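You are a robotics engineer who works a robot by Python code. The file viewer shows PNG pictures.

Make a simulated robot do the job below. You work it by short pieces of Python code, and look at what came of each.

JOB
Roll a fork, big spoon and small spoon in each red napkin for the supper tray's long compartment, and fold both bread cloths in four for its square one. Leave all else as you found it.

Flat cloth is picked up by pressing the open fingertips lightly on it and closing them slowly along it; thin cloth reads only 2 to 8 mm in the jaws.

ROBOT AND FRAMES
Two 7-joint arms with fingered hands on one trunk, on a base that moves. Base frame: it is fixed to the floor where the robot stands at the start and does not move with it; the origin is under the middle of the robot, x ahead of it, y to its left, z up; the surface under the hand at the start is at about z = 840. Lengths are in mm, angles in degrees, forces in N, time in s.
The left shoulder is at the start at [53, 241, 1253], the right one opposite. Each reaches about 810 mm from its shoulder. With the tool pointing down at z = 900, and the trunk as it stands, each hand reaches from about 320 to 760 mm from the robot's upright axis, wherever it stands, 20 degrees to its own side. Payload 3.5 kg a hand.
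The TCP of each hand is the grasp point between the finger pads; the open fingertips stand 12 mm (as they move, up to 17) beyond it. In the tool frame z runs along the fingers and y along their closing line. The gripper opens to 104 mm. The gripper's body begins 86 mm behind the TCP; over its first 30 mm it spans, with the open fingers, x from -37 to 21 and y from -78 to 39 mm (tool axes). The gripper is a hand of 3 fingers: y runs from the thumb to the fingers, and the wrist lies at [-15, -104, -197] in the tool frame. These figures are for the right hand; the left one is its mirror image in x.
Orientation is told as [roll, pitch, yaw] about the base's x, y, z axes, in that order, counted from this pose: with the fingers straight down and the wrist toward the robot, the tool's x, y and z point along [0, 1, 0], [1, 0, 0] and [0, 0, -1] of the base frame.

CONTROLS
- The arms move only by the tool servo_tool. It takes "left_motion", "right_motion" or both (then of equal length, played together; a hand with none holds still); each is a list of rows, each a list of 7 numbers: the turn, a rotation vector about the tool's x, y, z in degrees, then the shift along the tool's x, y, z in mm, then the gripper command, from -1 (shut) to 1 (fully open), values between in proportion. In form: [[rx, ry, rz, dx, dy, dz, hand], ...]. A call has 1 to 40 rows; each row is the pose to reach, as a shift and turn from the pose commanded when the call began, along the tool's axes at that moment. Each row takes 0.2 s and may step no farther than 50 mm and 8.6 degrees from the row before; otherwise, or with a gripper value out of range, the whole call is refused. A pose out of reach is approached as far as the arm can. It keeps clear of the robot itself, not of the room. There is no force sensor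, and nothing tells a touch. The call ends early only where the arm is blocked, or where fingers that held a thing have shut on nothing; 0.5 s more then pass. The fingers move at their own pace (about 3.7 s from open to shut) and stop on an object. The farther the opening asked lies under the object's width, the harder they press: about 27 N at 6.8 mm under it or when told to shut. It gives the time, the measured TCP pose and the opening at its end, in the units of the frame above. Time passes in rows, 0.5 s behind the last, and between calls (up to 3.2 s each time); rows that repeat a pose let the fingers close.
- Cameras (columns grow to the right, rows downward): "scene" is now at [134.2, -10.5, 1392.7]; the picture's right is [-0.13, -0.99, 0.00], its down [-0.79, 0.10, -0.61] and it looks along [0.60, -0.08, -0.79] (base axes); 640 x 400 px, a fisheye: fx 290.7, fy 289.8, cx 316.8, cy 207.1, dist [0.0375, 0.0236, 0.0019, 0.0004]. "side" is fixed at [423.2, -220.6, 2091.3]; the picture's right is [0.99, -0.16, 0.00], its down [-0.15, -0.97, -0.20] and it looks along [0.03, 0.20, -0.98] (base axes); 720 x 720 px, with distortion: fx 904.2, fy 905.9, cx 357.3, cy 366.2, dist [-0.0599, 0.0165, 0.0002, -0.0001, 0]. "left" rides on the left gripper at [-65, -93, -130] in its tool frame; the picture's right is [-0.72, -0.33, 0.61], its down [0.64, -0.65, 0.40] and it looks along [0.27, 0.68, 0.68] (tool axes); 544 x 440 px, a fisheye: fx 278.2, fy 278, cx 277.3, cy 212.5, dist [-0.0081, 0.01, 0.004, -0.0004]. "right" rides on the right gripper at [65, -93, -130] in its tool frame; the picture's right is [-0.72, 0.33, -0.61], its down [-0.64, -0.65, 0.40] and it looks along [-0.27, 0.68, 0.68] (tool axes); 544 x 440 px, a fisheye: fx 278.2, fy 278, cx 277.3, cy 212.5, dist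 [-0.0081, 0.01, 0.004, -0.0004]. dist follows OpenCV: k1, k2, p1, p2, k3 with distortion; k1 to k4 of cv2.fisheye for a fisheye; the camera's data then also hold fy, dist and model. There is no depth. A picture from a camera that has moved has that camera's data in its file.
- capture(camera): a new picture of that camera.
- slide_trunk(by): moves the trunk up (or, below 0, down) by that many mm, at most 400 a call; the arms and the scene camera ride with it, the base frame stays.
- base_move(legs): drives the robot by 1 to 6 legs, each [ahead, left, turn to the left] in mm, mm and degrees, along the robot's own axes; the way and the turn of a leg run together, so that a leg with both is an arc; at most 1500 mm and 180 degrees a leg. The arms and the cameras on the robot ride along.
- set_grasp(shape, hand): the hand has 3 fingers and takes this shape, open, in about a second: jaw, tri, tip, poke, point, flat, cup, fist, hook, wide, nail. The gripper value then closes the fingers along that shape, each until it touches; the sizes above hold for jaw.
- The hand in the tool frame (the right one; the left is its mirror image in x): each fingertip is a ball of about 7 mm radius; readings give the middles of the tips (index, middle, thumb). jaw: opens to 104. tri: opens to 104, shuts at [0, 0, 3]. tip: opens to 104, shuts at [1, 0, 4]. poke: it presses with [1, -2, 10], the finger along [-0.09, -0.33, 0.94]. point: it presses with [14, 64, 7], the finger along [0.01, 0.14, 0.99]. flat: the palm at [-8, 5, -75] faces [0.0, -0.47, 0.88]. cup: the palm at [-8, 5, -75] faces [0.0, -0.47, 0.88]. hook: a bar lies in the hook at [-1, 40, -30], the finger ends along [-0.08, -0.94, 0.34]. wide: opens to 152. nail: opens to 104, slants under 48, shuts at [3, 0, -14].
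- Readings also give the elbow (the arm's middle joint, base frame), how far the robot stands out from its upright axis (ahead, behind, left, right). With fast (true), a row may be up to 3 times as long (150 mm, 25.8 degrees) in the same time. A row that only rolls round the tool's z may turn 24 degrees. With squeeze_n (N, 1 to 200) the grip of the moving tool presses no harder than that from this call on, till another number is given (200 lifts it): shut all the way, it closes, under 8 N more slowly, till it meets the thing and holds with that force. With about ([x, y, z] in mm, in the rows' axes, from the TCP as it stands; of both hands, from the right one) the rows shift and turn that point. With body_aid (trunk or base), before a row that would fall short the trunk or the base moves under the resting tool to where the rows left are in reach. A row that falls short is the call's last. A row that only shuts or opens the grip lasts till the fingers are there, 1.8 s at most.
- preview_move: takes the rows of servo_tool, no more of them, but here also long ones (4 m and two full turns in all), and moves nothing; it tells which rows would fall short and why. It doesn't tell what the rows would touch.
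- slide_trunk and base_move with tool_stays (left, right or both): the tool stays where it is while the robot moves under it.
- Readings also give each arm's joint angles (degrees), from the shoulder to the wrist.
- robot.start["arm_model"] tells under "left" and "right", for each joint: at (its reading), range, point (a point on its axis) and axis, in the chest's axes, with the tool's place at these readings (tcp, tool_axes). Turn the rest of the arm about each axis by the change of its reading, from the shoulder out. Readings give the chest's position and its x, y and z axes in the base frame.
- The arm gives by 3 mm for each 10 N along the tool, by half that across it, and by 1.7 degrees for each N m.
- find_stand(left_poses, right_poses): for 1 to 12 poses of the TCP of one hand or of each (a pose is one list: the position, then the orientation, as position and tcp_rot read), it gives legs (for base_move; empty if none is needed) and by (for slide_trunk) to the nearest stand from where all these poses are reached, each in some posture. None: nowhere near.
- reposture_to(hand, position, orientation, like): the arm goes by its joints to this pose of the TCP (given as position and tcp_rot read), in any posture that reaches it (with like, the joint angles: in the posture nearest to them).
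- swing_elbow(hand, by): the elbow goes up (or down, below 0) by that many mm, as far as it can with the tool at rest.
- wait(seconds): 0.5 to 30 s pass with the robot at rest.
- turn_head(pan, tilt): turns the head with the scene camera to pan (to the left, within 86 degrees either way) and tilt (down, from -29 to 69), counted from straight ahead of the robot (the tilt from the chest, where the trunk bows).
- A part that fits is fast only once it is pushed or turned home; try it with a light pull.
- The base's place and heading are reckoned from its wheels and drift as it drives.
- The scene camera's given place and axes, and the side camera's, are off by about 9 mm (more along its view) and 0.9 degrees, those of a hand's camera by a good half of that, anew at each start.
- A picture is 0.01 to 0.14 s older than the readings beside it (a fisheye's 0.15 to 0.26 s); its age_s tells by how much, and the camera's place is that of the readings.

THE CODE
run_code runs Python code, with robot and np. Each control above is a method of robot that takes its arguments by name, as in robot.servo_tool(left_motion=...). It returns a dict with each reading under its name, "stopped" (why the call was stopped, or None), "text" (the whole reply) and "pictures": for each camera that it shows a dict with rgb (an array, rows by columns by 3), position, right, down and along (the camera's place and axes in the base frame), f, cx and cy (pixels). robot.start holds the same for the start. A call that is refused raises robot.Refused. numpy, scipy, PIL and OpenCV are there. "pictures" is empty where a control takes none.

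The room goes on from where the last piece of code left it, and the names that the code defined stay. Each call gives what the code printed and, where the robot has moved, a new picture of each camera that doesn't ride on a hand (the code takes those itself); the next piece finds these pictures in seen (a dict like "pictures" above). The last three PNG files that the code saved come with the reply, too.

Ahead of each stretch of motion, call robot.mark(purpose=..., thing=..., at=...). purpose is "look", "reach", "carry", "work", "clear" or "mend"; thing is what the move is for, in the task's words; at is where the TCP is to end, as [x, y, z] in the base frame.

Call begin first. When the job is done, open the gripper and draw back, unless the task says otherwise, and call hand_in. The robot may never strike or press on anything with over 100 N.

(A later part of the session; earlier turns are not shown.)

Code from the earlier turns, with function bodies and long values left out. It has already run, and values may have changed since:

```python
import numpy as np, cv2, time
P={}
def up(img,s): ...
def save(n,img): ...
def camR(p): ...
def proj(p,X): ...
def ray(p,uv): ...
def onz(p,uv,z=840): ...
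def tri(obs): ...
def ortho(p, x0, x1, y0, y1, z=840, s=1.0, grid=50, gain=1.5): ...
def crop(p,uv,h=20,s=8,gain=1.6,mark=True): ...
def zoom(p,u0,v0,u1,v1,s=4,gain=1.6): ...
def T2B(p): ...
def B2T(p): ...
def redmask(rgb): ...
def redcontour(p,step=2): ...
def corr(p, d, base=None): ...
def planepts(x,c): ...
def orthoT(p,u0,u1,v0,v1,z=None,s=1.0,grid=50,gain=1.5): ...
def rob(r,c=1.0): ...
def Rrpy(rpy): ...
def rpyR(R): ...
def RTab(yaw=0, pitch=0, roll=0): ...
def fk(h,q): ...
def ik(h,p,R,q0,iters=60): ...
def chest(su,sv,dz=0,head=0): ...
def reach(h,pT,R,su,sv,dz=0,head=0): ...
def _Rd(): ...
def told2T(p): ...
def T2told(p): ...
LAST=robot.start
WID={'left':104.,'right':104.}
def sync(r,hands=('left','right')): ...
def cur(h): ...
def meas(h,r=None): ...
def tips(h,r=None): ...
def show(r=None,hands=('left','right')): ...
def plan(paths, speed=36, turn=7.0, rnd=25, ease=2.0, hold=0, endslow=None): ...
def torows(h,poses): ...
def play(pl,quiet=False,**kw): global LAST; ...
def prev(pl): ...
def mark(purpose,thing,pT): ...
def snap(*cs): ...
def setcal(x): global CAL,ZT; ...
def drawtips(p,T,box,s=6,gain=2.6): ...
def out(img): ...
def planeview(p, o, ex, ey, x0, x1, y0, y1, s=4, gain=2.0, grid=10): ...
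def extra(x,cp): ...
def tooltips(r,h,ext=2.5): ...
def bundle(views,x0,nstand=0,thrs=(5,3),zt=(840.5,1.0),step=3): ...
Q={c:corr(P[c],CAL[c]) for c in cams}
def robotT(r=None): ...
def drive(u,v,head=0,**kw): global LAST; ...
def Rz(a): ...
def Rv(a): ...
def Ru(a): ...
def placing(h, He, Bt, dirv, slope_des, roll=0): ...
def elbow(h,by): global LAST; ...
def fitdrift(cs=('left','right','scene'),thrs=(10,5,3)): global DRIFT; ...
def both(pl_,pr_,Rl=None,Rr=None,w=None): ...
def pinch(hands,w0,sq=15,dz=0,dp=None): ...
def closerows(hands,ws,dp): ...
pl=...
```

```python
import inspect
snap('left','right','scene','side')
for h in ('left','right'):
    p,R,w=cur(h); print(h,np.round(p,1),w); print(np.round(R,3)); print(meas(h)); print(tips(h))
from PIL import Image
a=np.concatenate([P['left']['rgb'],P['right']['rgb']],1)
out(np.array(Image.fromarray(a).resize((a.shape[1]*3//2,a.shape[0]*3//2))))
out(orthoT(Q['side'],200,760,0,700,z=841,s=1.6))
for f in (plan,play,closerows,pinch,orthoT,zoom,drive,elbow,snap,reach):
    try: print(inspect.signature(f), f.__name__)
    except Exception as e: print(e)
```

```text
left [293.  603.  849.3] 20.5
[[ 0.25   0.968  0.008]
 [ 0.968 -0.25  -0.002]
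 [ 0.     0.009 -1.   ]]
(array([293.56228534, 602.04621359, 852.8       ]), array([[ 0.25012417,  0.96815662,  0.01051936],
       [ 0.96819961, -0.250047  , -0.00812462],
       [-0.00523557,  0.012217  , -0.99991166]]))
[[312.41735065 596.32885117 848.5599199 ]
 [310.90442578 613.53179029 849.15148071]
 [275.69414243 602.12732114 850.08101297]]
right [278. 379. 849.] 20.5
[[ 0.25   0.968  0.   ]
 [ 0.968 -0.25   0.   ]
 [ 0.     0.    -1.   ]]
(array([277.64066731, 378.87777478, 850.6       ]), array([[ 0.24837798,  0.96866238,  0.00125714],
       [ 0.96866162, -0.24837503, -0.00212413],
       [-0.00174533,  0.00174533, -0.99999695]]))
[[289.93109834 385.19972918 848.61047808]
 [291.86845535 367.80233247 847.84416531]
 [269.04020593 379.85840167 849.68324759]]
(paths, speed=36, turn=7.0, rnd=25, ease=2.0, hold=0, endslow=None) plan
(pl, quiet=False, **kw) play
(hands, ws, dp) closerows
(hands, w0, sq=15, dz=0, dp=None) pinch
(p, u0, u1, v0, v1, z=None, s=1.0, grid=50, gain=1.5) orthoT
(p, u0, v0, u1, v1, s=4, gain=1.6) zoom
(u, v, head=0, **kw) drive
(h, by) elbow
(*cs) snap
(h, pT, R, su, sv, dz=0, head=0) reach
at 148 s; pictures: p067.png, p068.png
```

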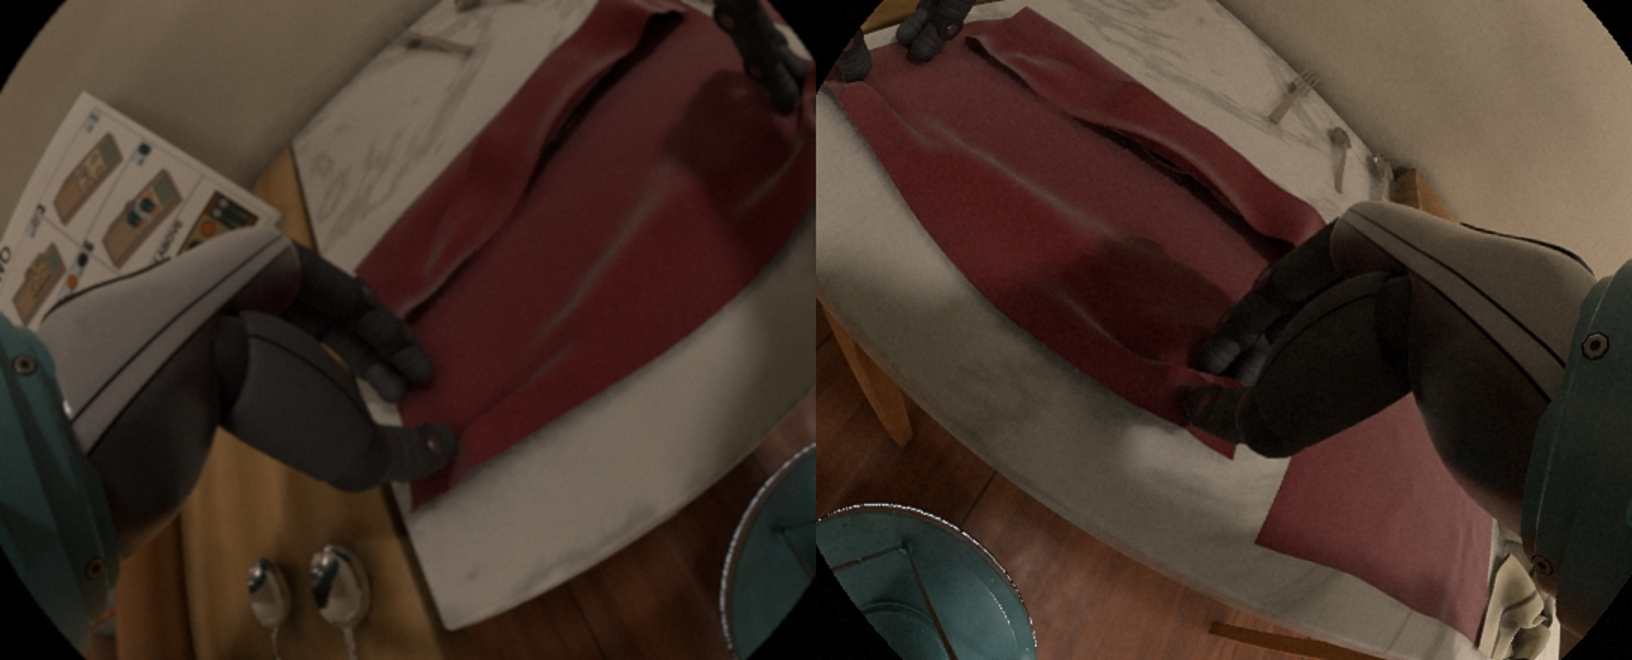

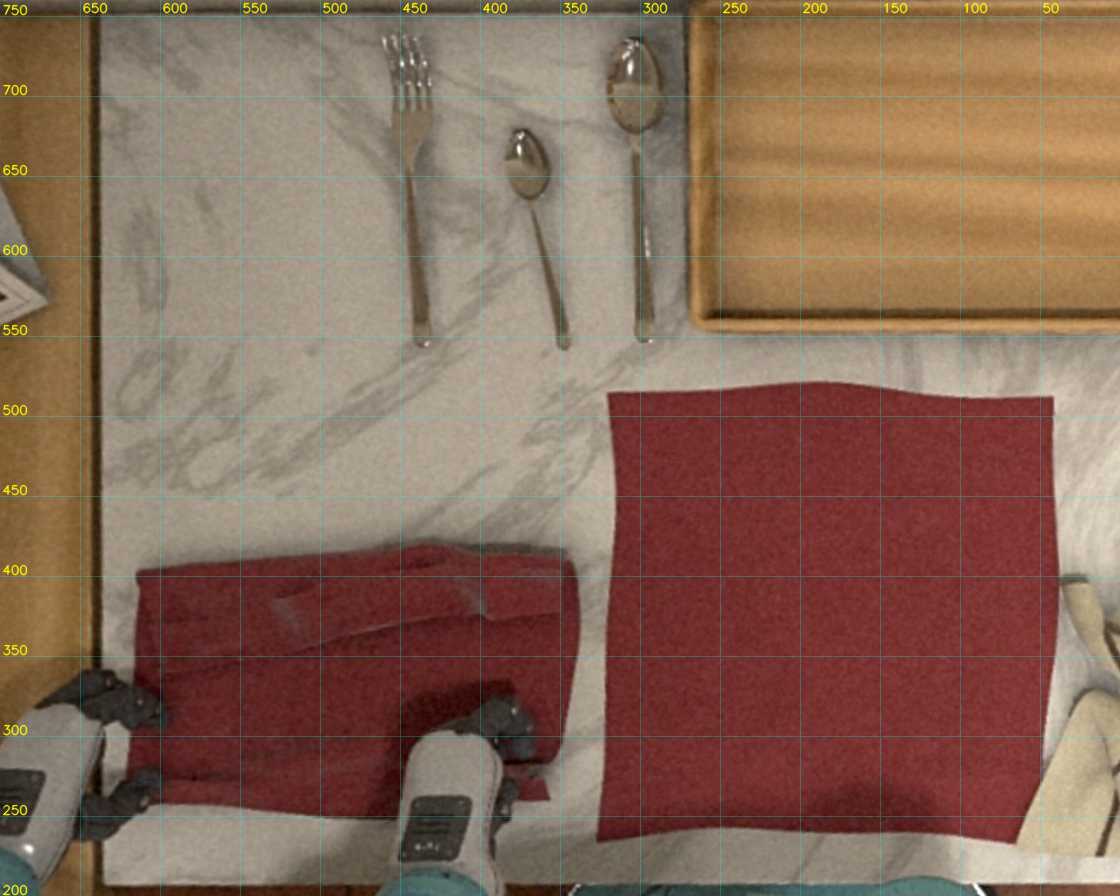

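```python
a=zoom(Q['left'],200,170,420,390,s=4,gain=2.2)
b=zoom(Q['right'],170,170,390,390,s=4,gain=2.2)
out(np.concatenate([a,b],1))
out(orthoT(Q['left'],220,430,420,660,z=843,s=4,grid=20,gain=2.2))
out(orthoT(Q['side'],220,450,320,660,z=843,s=4,grid=20,gain=1.8))
```

```text
at 148 s; pictures: p069.png, p070.png, p071.png
```

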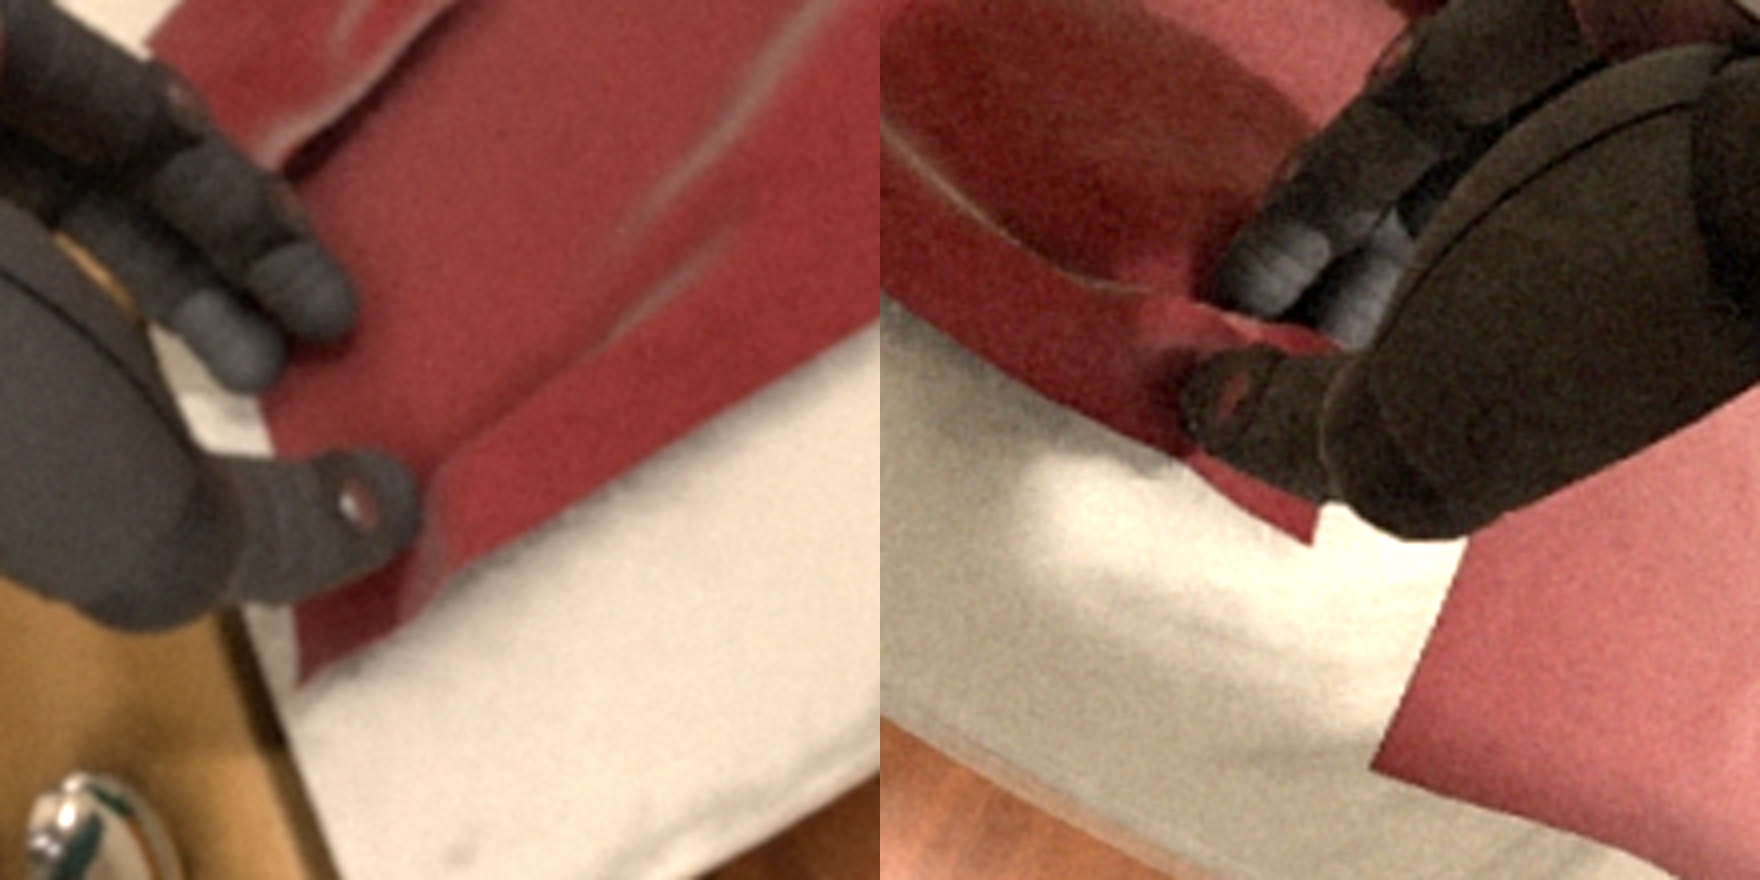

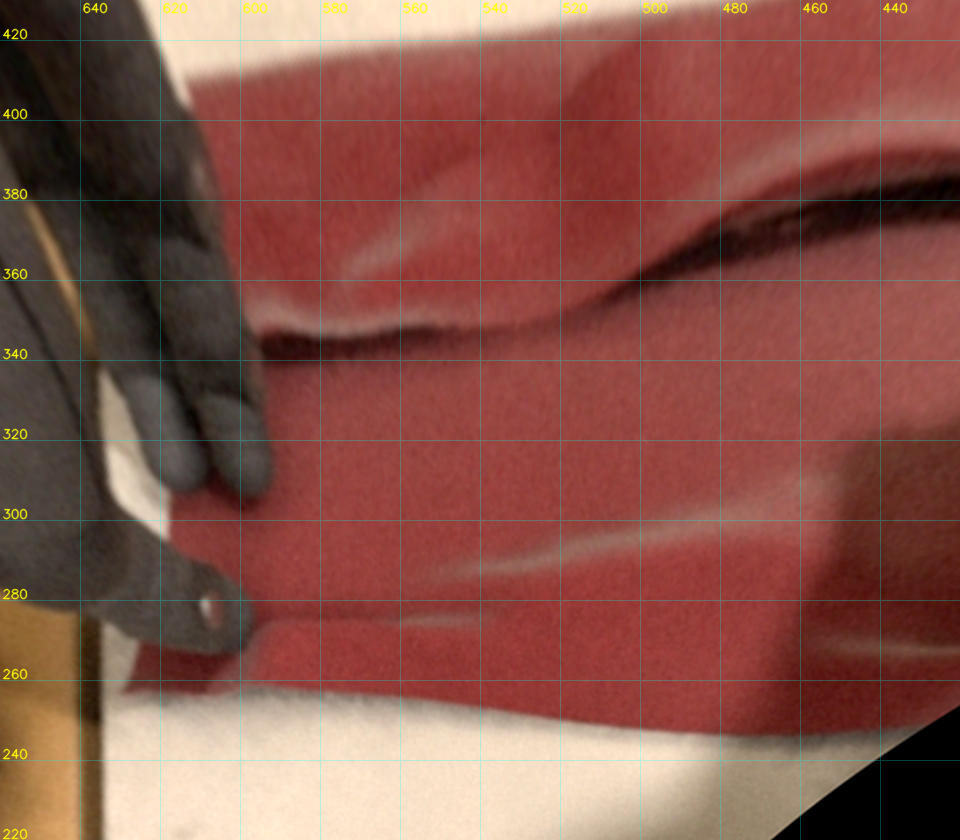

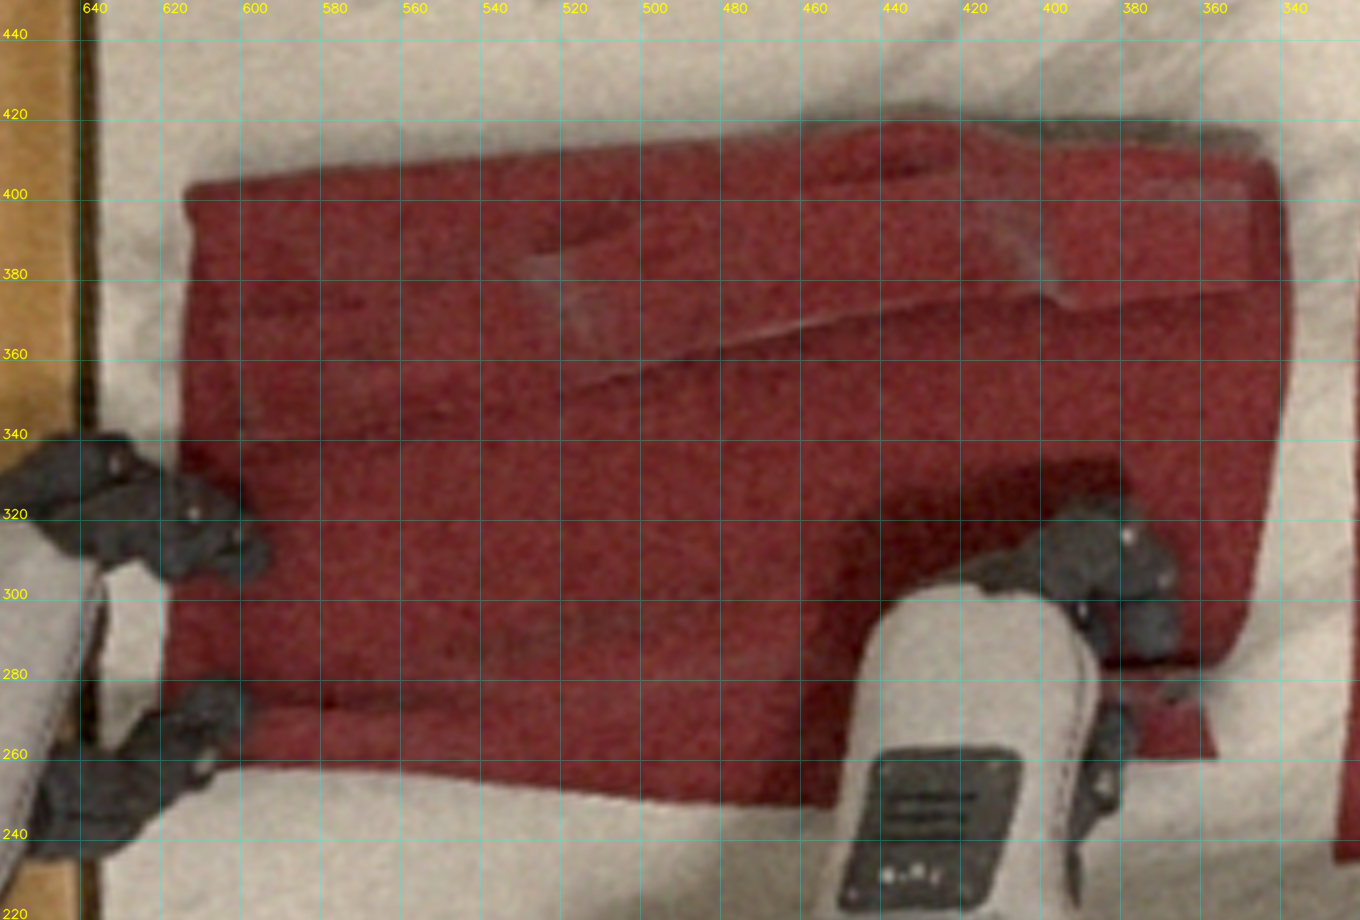

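```python
print({k:v for k,v in LAST.items() if k not in('pictures','text')})
print(WID)
mark('mend','red napkin',(297,598,851.5))
Rl=RTab(0,-2.5,0)
rows={'left':[(np.array([293,602,858.]),RTab(0,-1,0),24),(np.array([295,600,861.]),Rl,40),(np.array([297,598,861.]),Rl,54),(np.array([297,598,859.]),Rl,54),(np.array([297,598,856.]),Rl,54),(np.array([297,598,853.5]),Rl,54),(np.array([297,598,852.]),Rl,54)]}
r=play(rows,squeeze_n=27)
print(meas('left')[0]); print(tips('left')); print(tips('right'))
snap('left')
out(zoom(Q['left'],170,170,390,390,s=4,gain=2.2))
```

```text
{'stopped': None, 't': 147.1, 'left_position': [438.0, 512.8, 852.8], 'left_tcp_rot': [-0.3, -0.7, -14.7], 'left_width': 19.5, 'left_shape': 'jaw', 'left_fingertips': [[-5.7, 18.8, 4.5], [11.5, 17.3, 3.8], [0.1, -17.9, 2.5]], 'left_joint angles': [37.9, 61.4, -76.7, 132.8, 7.0, -71.4, 81.7], 'left_elbow': [304.0, 825.0, 1114.0], 'right_position': [365.9, 301.0, 850.6], 'right_tcp_rot': [-0.1, -0.1, -14.6], 'right_width': 15.8, 'right_shape': 'jaw', 'right_fingertips': [[6.3, 12.3, 2.0], [-11.1, 14.2, 2.8], [1.0, -8.6, 0.9]], 'right_joint angles': [48.4, 15.5, -90.9, 115.7, 5.9, -100.1, 91.8], 'right_elbow': [207.0, 39.0, 1035.0], "left joints allow a turn about the tool's z of": [60.0, -50.0], "right joints allow a turn about the tool's z of": [20.0, -90.0], 'trunk travel left (down, up)': [-348.0, 406.0], 'robot x, y, heading': [37.1, 389.3, -14.9], 'stands out': [410.0, 240.0, 560.0, 350.0], 'chest position': [65.3, 379.5, 1254.8], 'chest axes': [[0.9629, -0.2541, -0.0912], [0.2552, 0.9669, 0.0002], [0.0881, -0.0235, 0.9958]], 'head pan, tilt': [-7.3, 52.5]}
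{'left': 20.5, 'right': 20.5}
left T [296.7 597.4 853.8] err [-0.3 -0.6  1.8] rot err 0.2 w 51.8 tips [[-6.4, 32.9, 4.5], [11.4, 34.1, 3.8], [-0.4, -34.9, 2.4]] q [37, 60, -77, 133, 4, -72, 82] elbow [  85.  867. 1109.]
t 149.5
[296.74651888 597.40286816 853.8       ]
[[329.82372651 591.05565522 850.76170714]
 [330.95790799 608.86037613 851.45130544]
 [261.98528074 596.92253647 849.88137719]]
[[292.32682203 384.69632925 848.02496337]
 [292.83165463 368.19649228 848.32583558]
 [265.92522357 378.98775726 849.97888366]]
at 149 s; pictures: scene, side, p072.png
```

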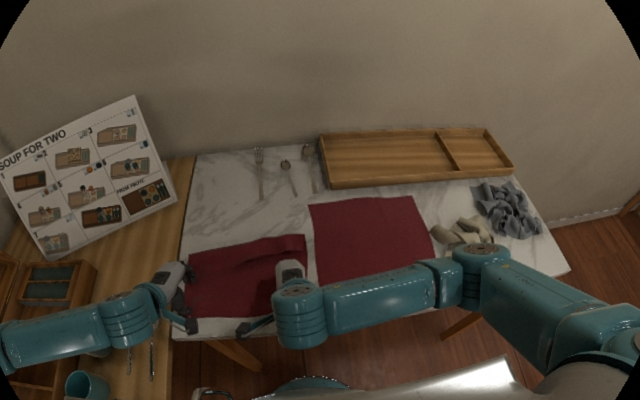

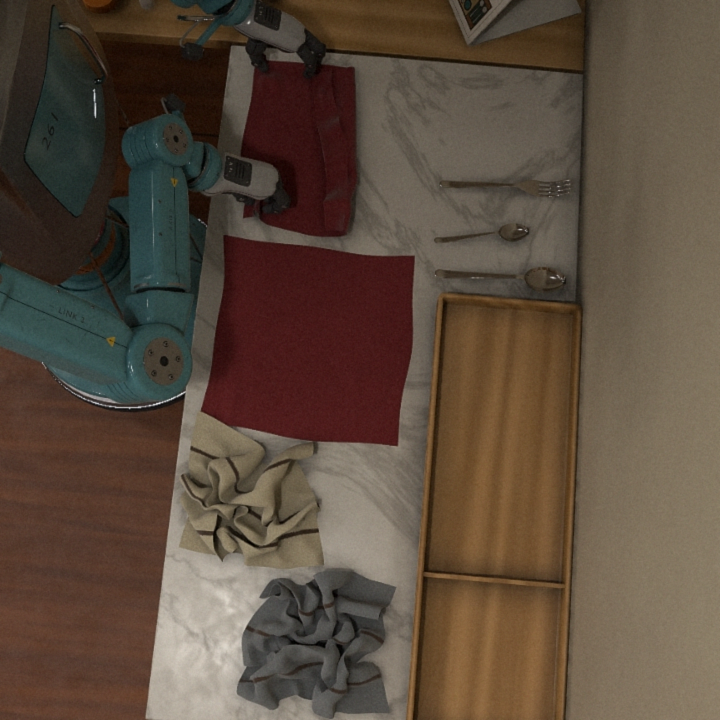

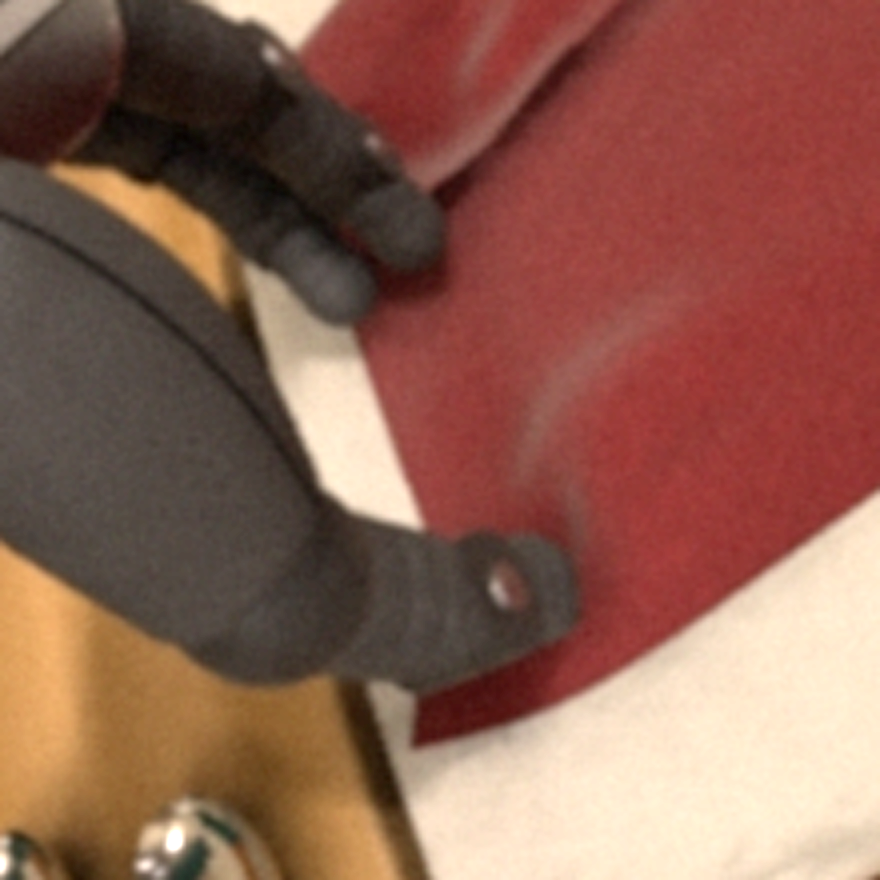

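```python
snap('side','right')
a=orthoT(Q['left'],220,430,500,660,z=843,s=4,grid=20,gain=2.2)
b=orthoT(Q['side'],220,430,320,660,z=843,s=4,grid=20,gain=1.8)
out(np.concatenate([a,b],1))
out(zoom(Q['right'],170,170,390,390,s=4,gain=2.2))
```

```text
at 149 s; pictures: p073.png, p074.png
```

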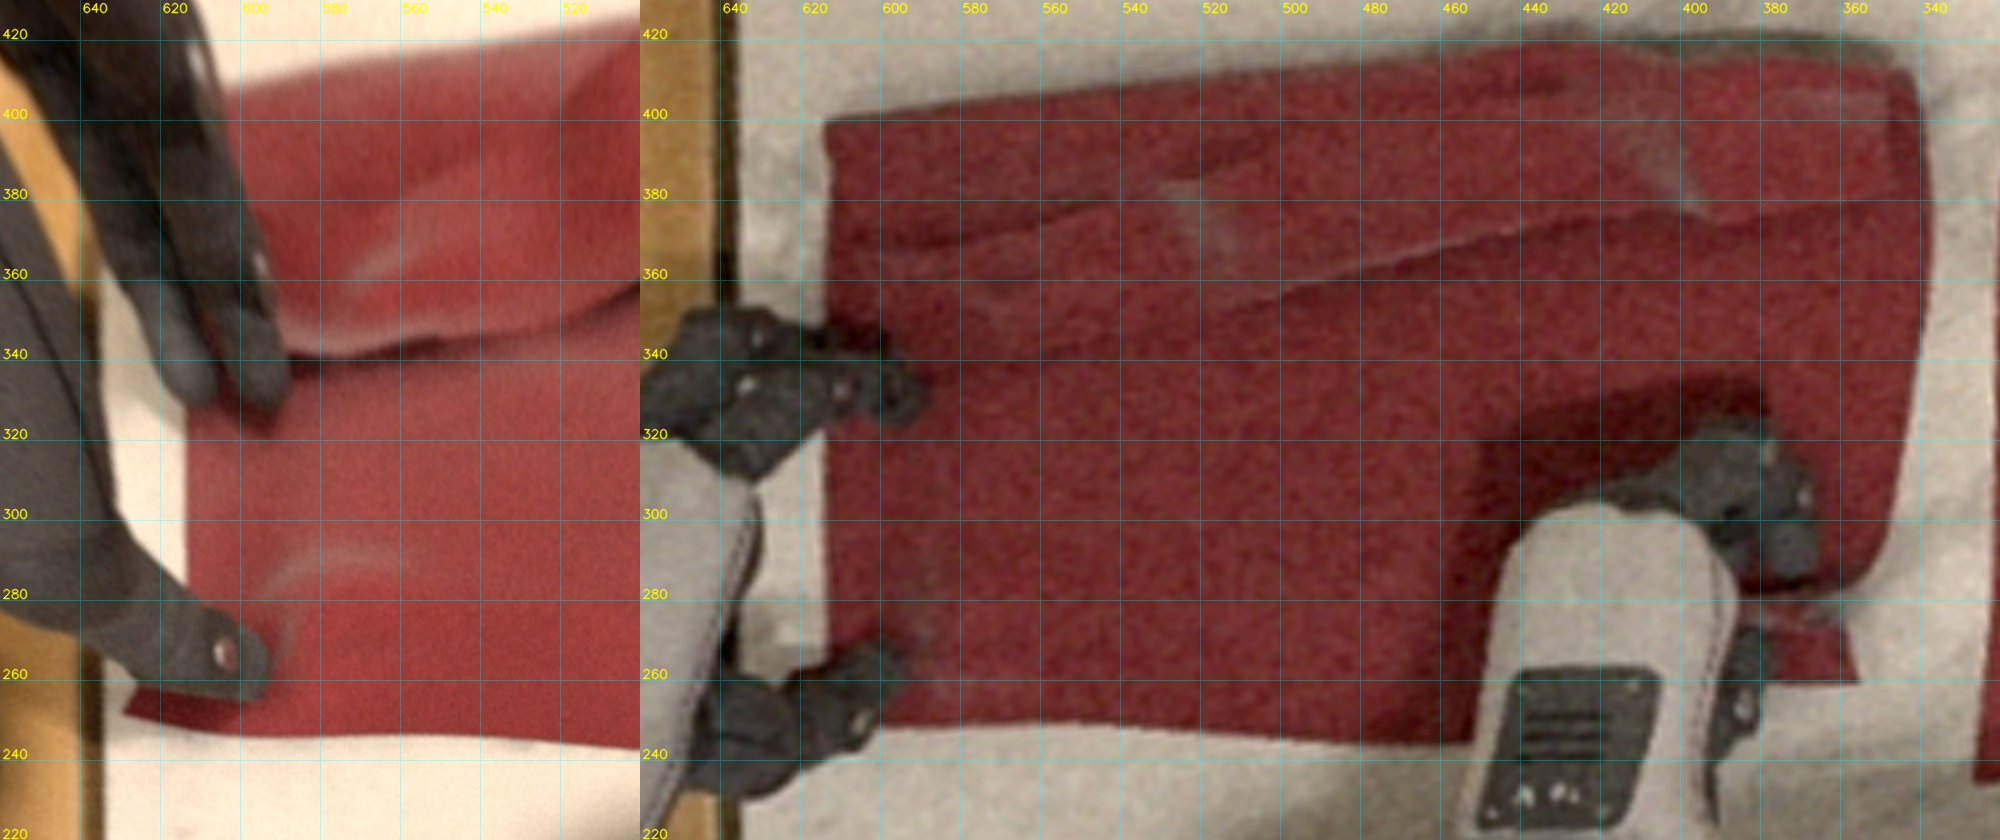

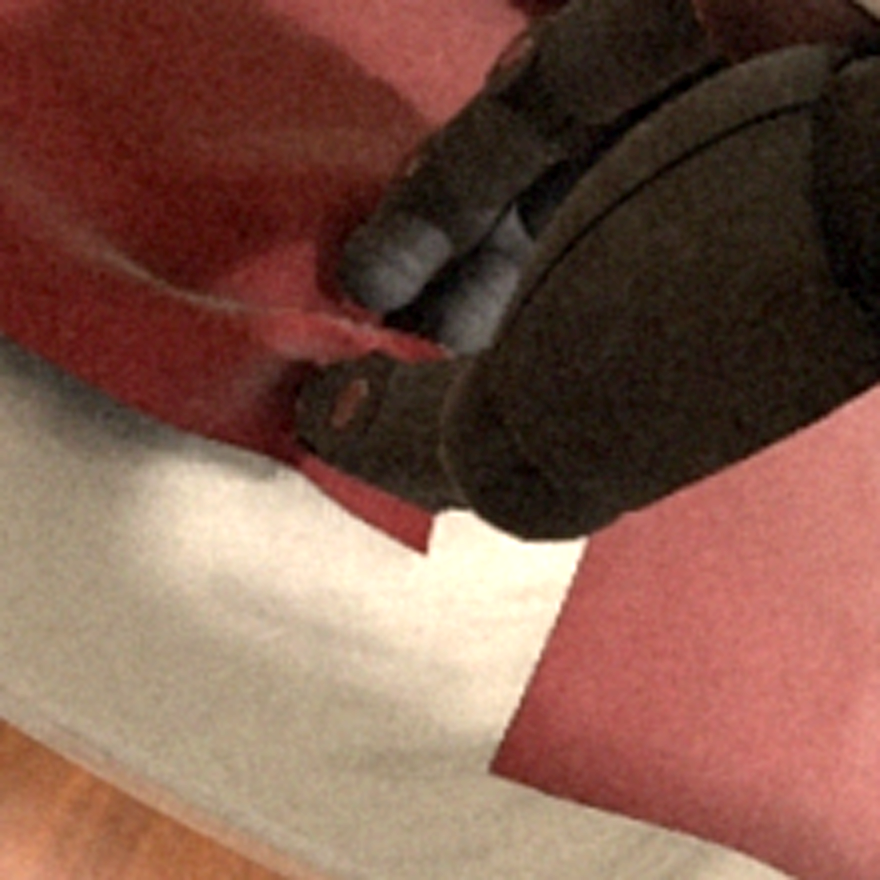

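```python
mark('reach','red napkin',(313,598,852.5))
ws=[50.5,47,43.5,40,36.5,33]
rows={'left':[(np.array([297+(54-w)*0.5,598,852.5]),Rl,w) for w in ws]}
r=play(rows,squeeze_n=27)
print(tips('left'))
snap('left')
out(np.concatenate([zoom(Q['left'],190,160,400,370,s=4,gain=2.2),orthoT(Q['left'],220,430,500,660,z=843,s=4,grid=20,gain=2.2)],1))
```

```text
left T [307.3 597.2 853.4] err [-0.2 -0.8  0.9] rot err 0.2 w 35.6 tips [[-6.1, 23.9, 3.6], [11.0, 23.9, 4.3], [-0.1, -24.8, 3.0]] q [38, 60, -76, 131, 6, -72, 81] elbow [  89.  865. 1107.]
t 151.1
[[331.29785323 591.10139043 850.86722438]
 [331.29559858 608.19887476 850.10826156]
 [282.606627   597.0026704  849.32146152]]
at 151 s; pictures: scene, side, p075.png
```

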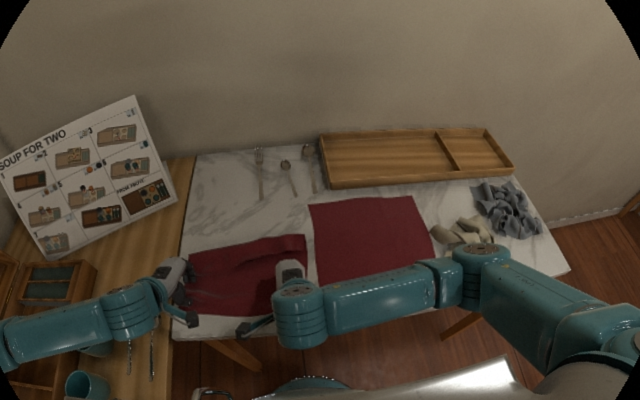

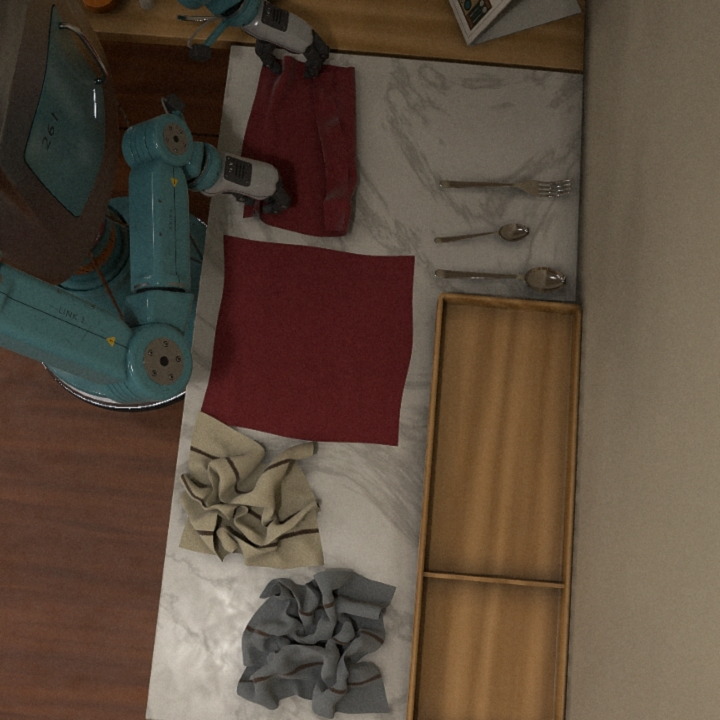

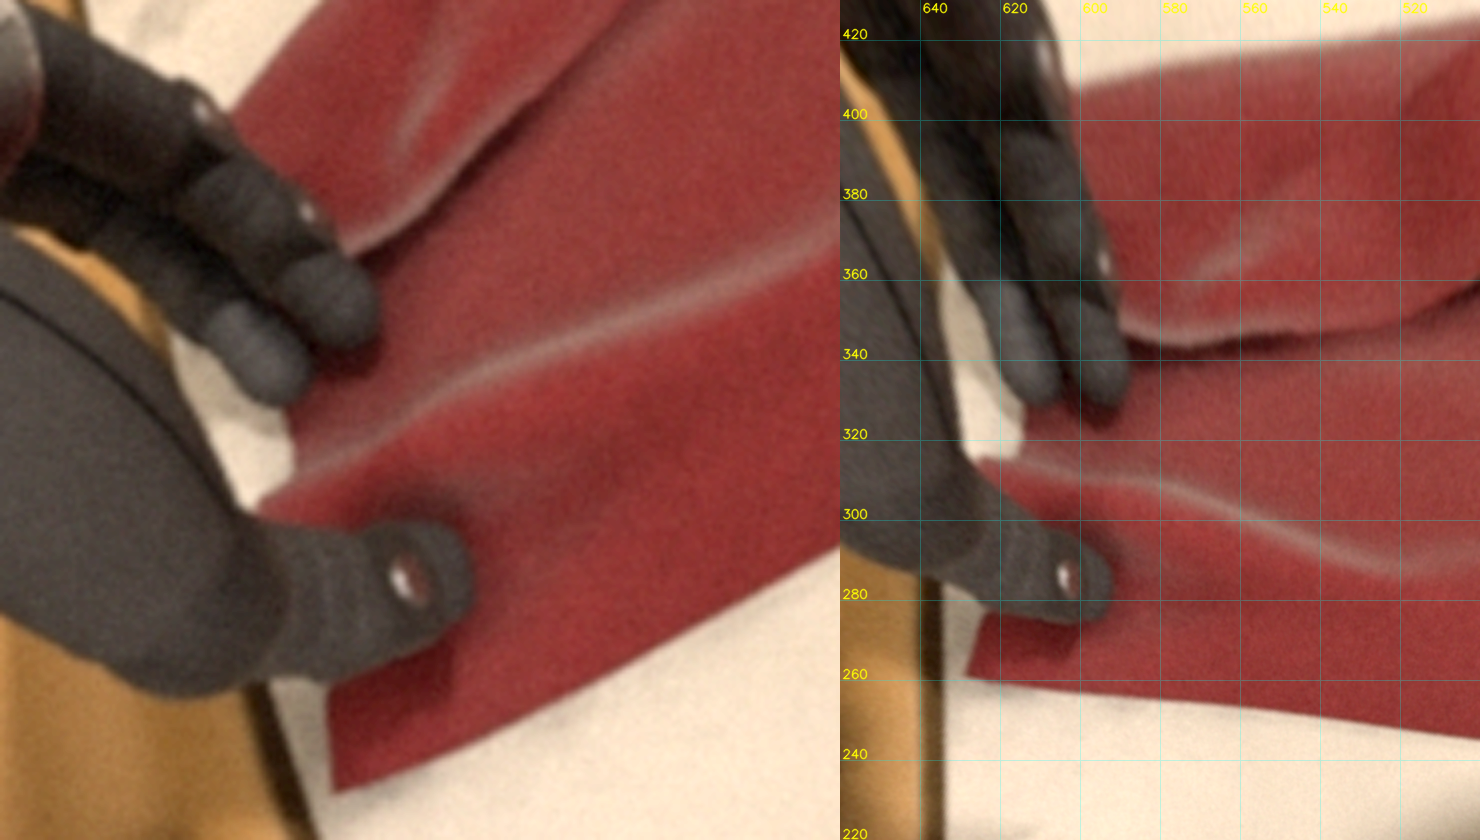

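```python
Rl2=RTab(0,-0.8,0)
ws=[29.5,26,22.5,19,15.5,12,6,0,0]
us=[308.8,310,311,311.5,311.5,311.5,311.5,311.5,311.5]
pr,Rr,_=cur('right')
rows={'left':[(np.array([u,598,852.2 if i<1 else 851.8]),Rl2 if i>0 else RTab(0,-1.6,0),w) for i,(u,w) in enumerate(zip(us,ws))],
      'right':[(pr+np.array([0,0,0.4]),Rr,w) for w in [20.5,20.5,20.5,17,13.5,10,5,0,0]]}
r=play(rows,squeeze_n=27)
snap('left','right')
out(np.concatenate([zoom(Q['left'],190,160,400,370,s=4,gain=2.2),zoom(Q['right'],170,170,380,380,s=4,gain=2.2)],1))
```

```text
left T [311.4 597.8 852.2] err [-0.1 -0.2  0.4] rot err 0.1 w 7.1 tips [[-1.2, 11.1, 3.3], [10.4, 7.1, 1.7], [2.3, -2.9, 0.2]] q [39, 59, -75, 130, 9, -72, 80] elbow [  94.  863. 1108.]
right T [277.6 379.2 850.5] err [-0.4  0.2  1.1] rot err 0.2 w 5.9 tips [[7.5, 5.9, 1.9], [-11.2, 10.3, 3.1], [-1.4, 0.1, -0.8]] q [48, 15, -91, 116, 6, -100, 92] elbow [ 191.   85. 1035.]
t 154.1
at 154 s; pictures: scene, side, p076.png
```

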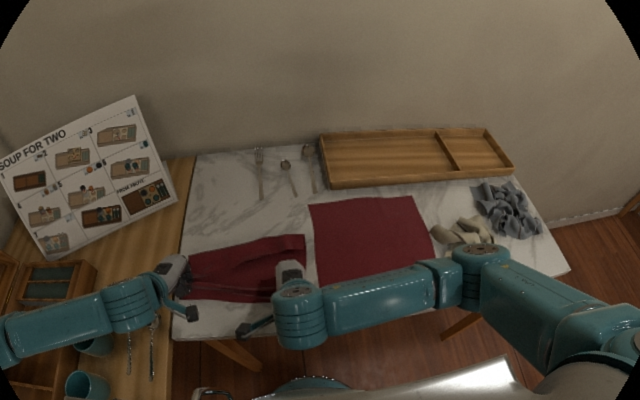

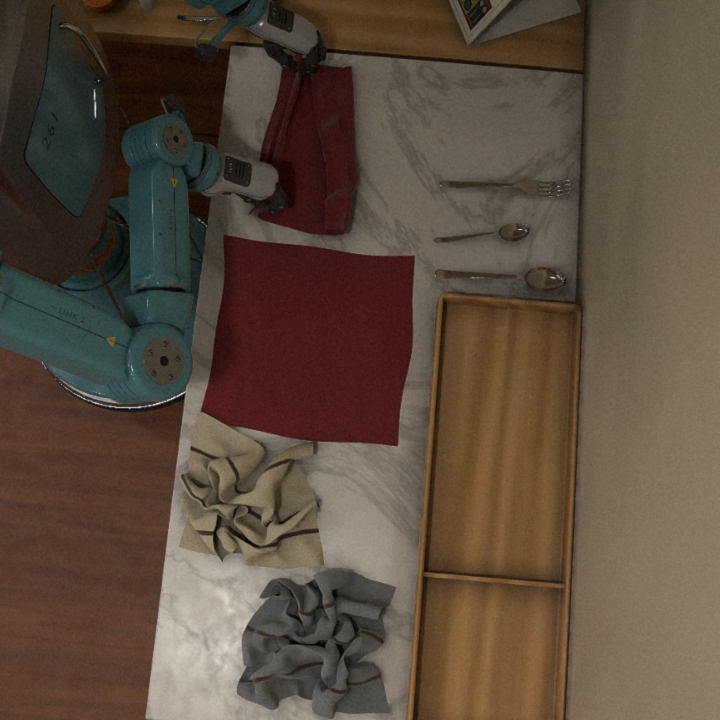

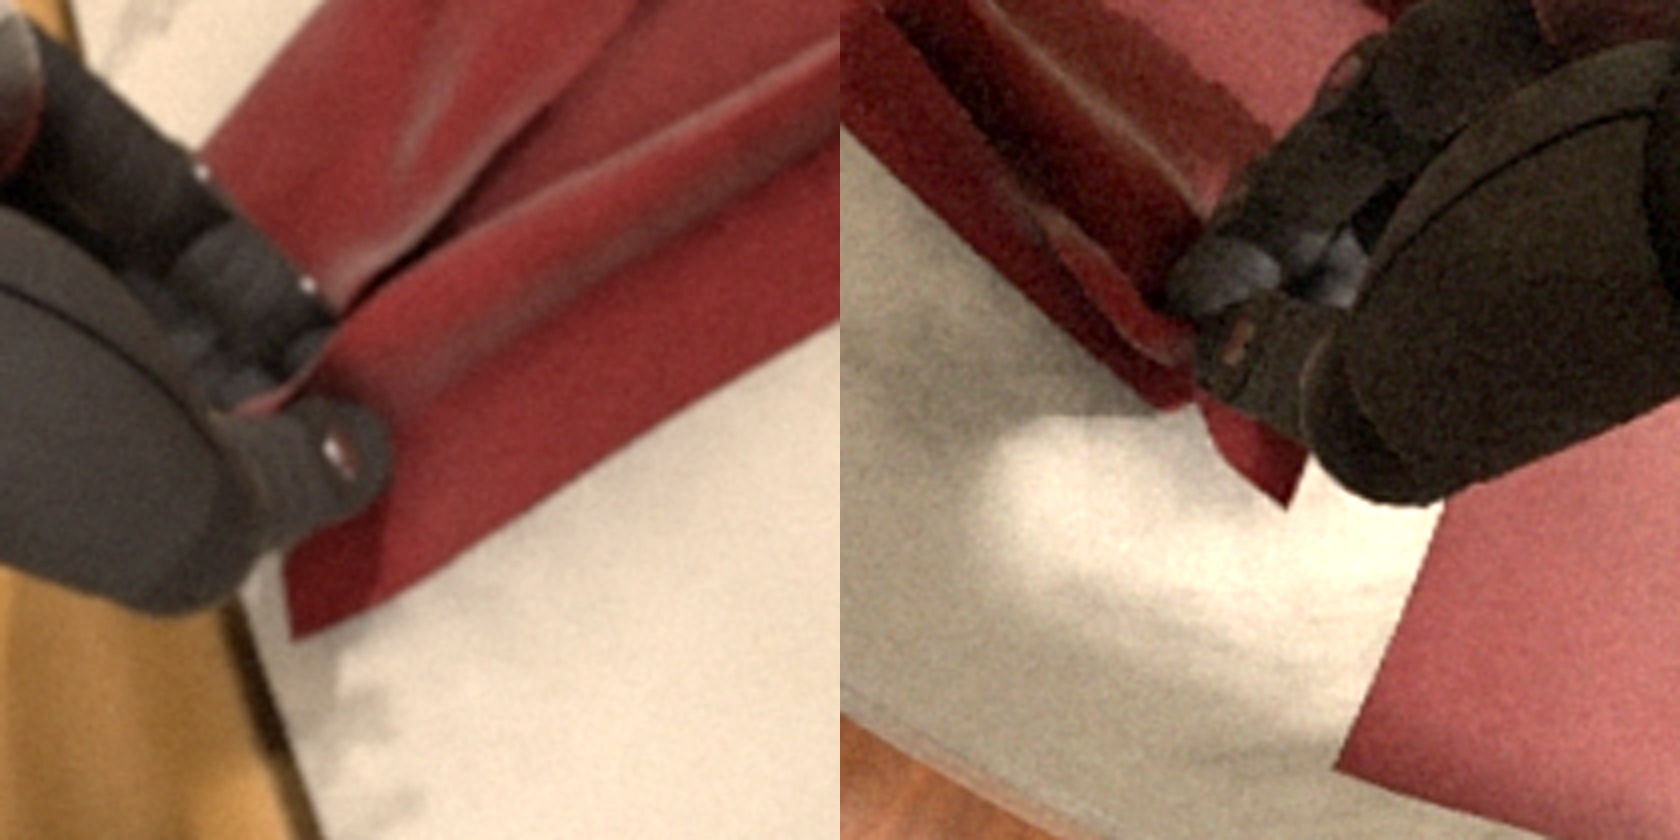

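```python
A=np.array
pathL=[(A([314,599,864.]),RTab(0,0,0),0),(A([324,601,880.]),RTab(0,3,0),0),(A([346,603,895.]),RTab(0,8,0),0),(A([375,603,899.]),RTab(0,14,0),0),(A([402,602,884.]),RTab(0,19,0),0),(A([415,601,866.]),RTab(0,22,0),0)]
pathR=[(A([282,378,868.]),RTab(0,0,0),0),(A([298,378,892.]),RTab(0,3,0),0),(A([334,378,917.]),RTab(0,8,0),0),(A([382,378,920.]),RTab(0,14,0),0),(A([424,378,895.]),RTab(0,19,0),0),(A([445,378,867.]),RTab(0,22,0),0)]
pl=plan({'left':pathL,'right':pathR},speed=14)
print(type(pl), {k:len(v) for k,v in pl.items()} if isinstance(pl,dict) else len(pl))
print(prev(pl))
for a,b in zip(pl['left'],pl['right']): print(np.round(a[0]),np.round(b[0]),round(np.linalg.norm(a[0]-b[0]),1),a[2],b[2])
```

```text
<class 'dict'> {'left': 18, 'right': 18}
18 rows: every row is in reach
left fingertips at the last pose, as now bent (base frame): [[563.0, 478.0, 860.0], [564.0, 491.0, 862.0], [554.0, 483.0, 867.0]]
right fingertips at the last pose, as now bent (base frame): [[533.0, 260.0, 863.0], [533.0, 245.0, 860.0], [528.0, 254.0, 868.0]]
{'stopped': None, 'text': 'every row is in reach\nleft fingertips at the last pose, as now bent (base frame): [[563.0, 478.0, 860.0], [564.0, 491.0, 862.0], [554.0, 483.0, 867.0]]\nright fingertips at the last pose, as now bent (base frame): [[533.0, 260.0, 863.0], [533.0, 245.0, 860.0], [528.0, 254.0, 868.0]]', 'every row is in reach': '', 'left fingertips at the last pose, as now bent (base frame)': [[563.0, 478.0, 860.0], [564.0, 491.0, 862.0], [554.0, 483.0, 867.0]], 'right fingertips at the last pose, as now bent (base frame)': [[533.0, 260.0, 863.0], [533.0, 245.0, 860.0], [528.0, 254.0, 868.0]], 'pictures': {}}
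[312. 598. 854.] [279. 379. 853.] 221.9 0.0 0.0
[314. 599. 861.] [281. 378. 863.] 222.8 0.0 0.0
[317. 600. 869.] [287. 378. 875.] 223.7 0.0 0.0
[322. 601. 876.] [295. 378. 887.] 224.4 0.0 0.0
[328. 601. 883.] [305. 378. 896.] 225.0 0.0 0.0
[335. 602. 888.] [316. 378. 905.] 225.4 0.0 0.0
[342. 603. 892.] [328. 378. 912.] 226.0 0.0 0.0
[350. 603. 895.] [340. 378. 917.] 226.2 0.0 0.0
[358. 603. 897.] [354. 378. 918.] 226.1 0.0 0.0
[367. 603. 898.] [368. 378. 919.] 226.0 0.0 0.0
[375. 603. 898.] [381. 378. 918.] 225.9 0.0 0.0
[383. 603. 895.] [394. 378. 913.] 225.7 0.0 0.0
[390. 602. 890.] [406. 378. 906.] 225.5 0.0 0.0
[398. 602. 886.] [418. 378. 898.] 225.3 0.0 0.0
[404. 602. 880.] [428. 378. 889.] 225.2 0.0 0.0
[410. 601. 873.] [437. 378. 878.] 225.1 0.0 0.0
[414. 601. 868.] [443. 378. 870.] 225.0 0.0 0.0
[415. 601. 866.] [445. 378. 867.] 225.0 0 0
at 154 s; pictures: scene, side
```

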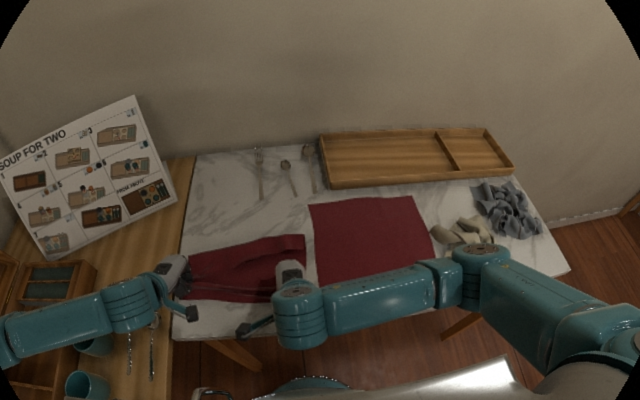

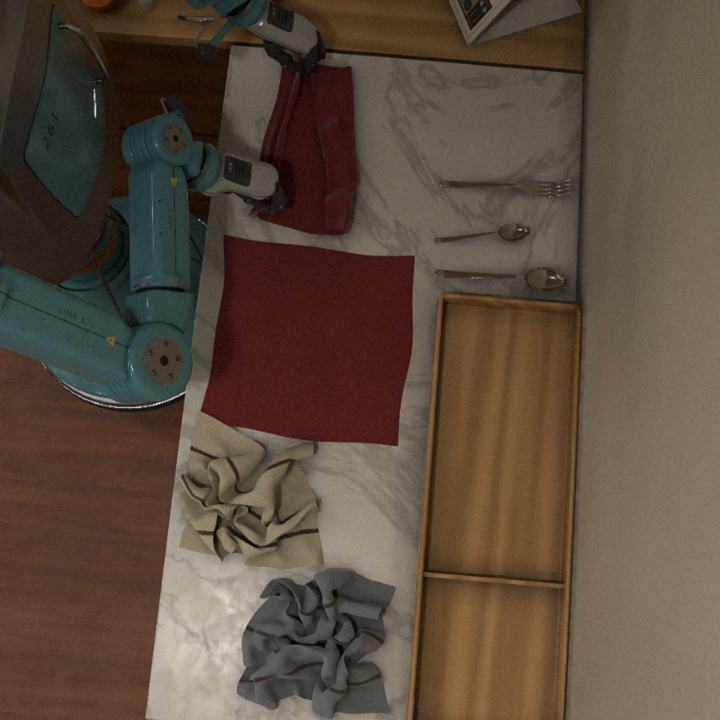

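```python
mark('work','red napkin',(445,378,867))
r=play({h:pl[h][:11] for h in pl},squeeze_n=27)
snap('left','right','side')
a=np.concatenate([P['left']['rgb'],P['right']['rgb']],1)
out(np.clip(np.array(Image.fromarray(a).resize((a.shape[1]*3//2,a.shape[0]*3//2))).astype(float)*1.7,0,255).astype(np.uint8))
```

```text
left T [374.5 602.4 897.9] err [-0.3 -0.5  0.3] rot err 0.1 w 1.9 tips [[-10.0, 10.1, 3.9], [11.0, 0.8, -0.2], [-4.1, 0.1, 0.4]] q [56, 52, -70, 115, 44, -77, 61] elbow [ 154.  842. 1131.]
right T [381.1 378.3 918.4] err [-0.4  0.3  0.5] rot err 0.3 w 5.0 tips [[5.7, 6.3, 2.6], [-11.4, 10.5, 3.1], [-2.8, 0.8, -1.4]] q [61, 12, -72, 98, 35, -96, 73] elbow [ 240.  100. 1090.]
t 157.2
at 157 s; pictures: scene, side, p077.png
```

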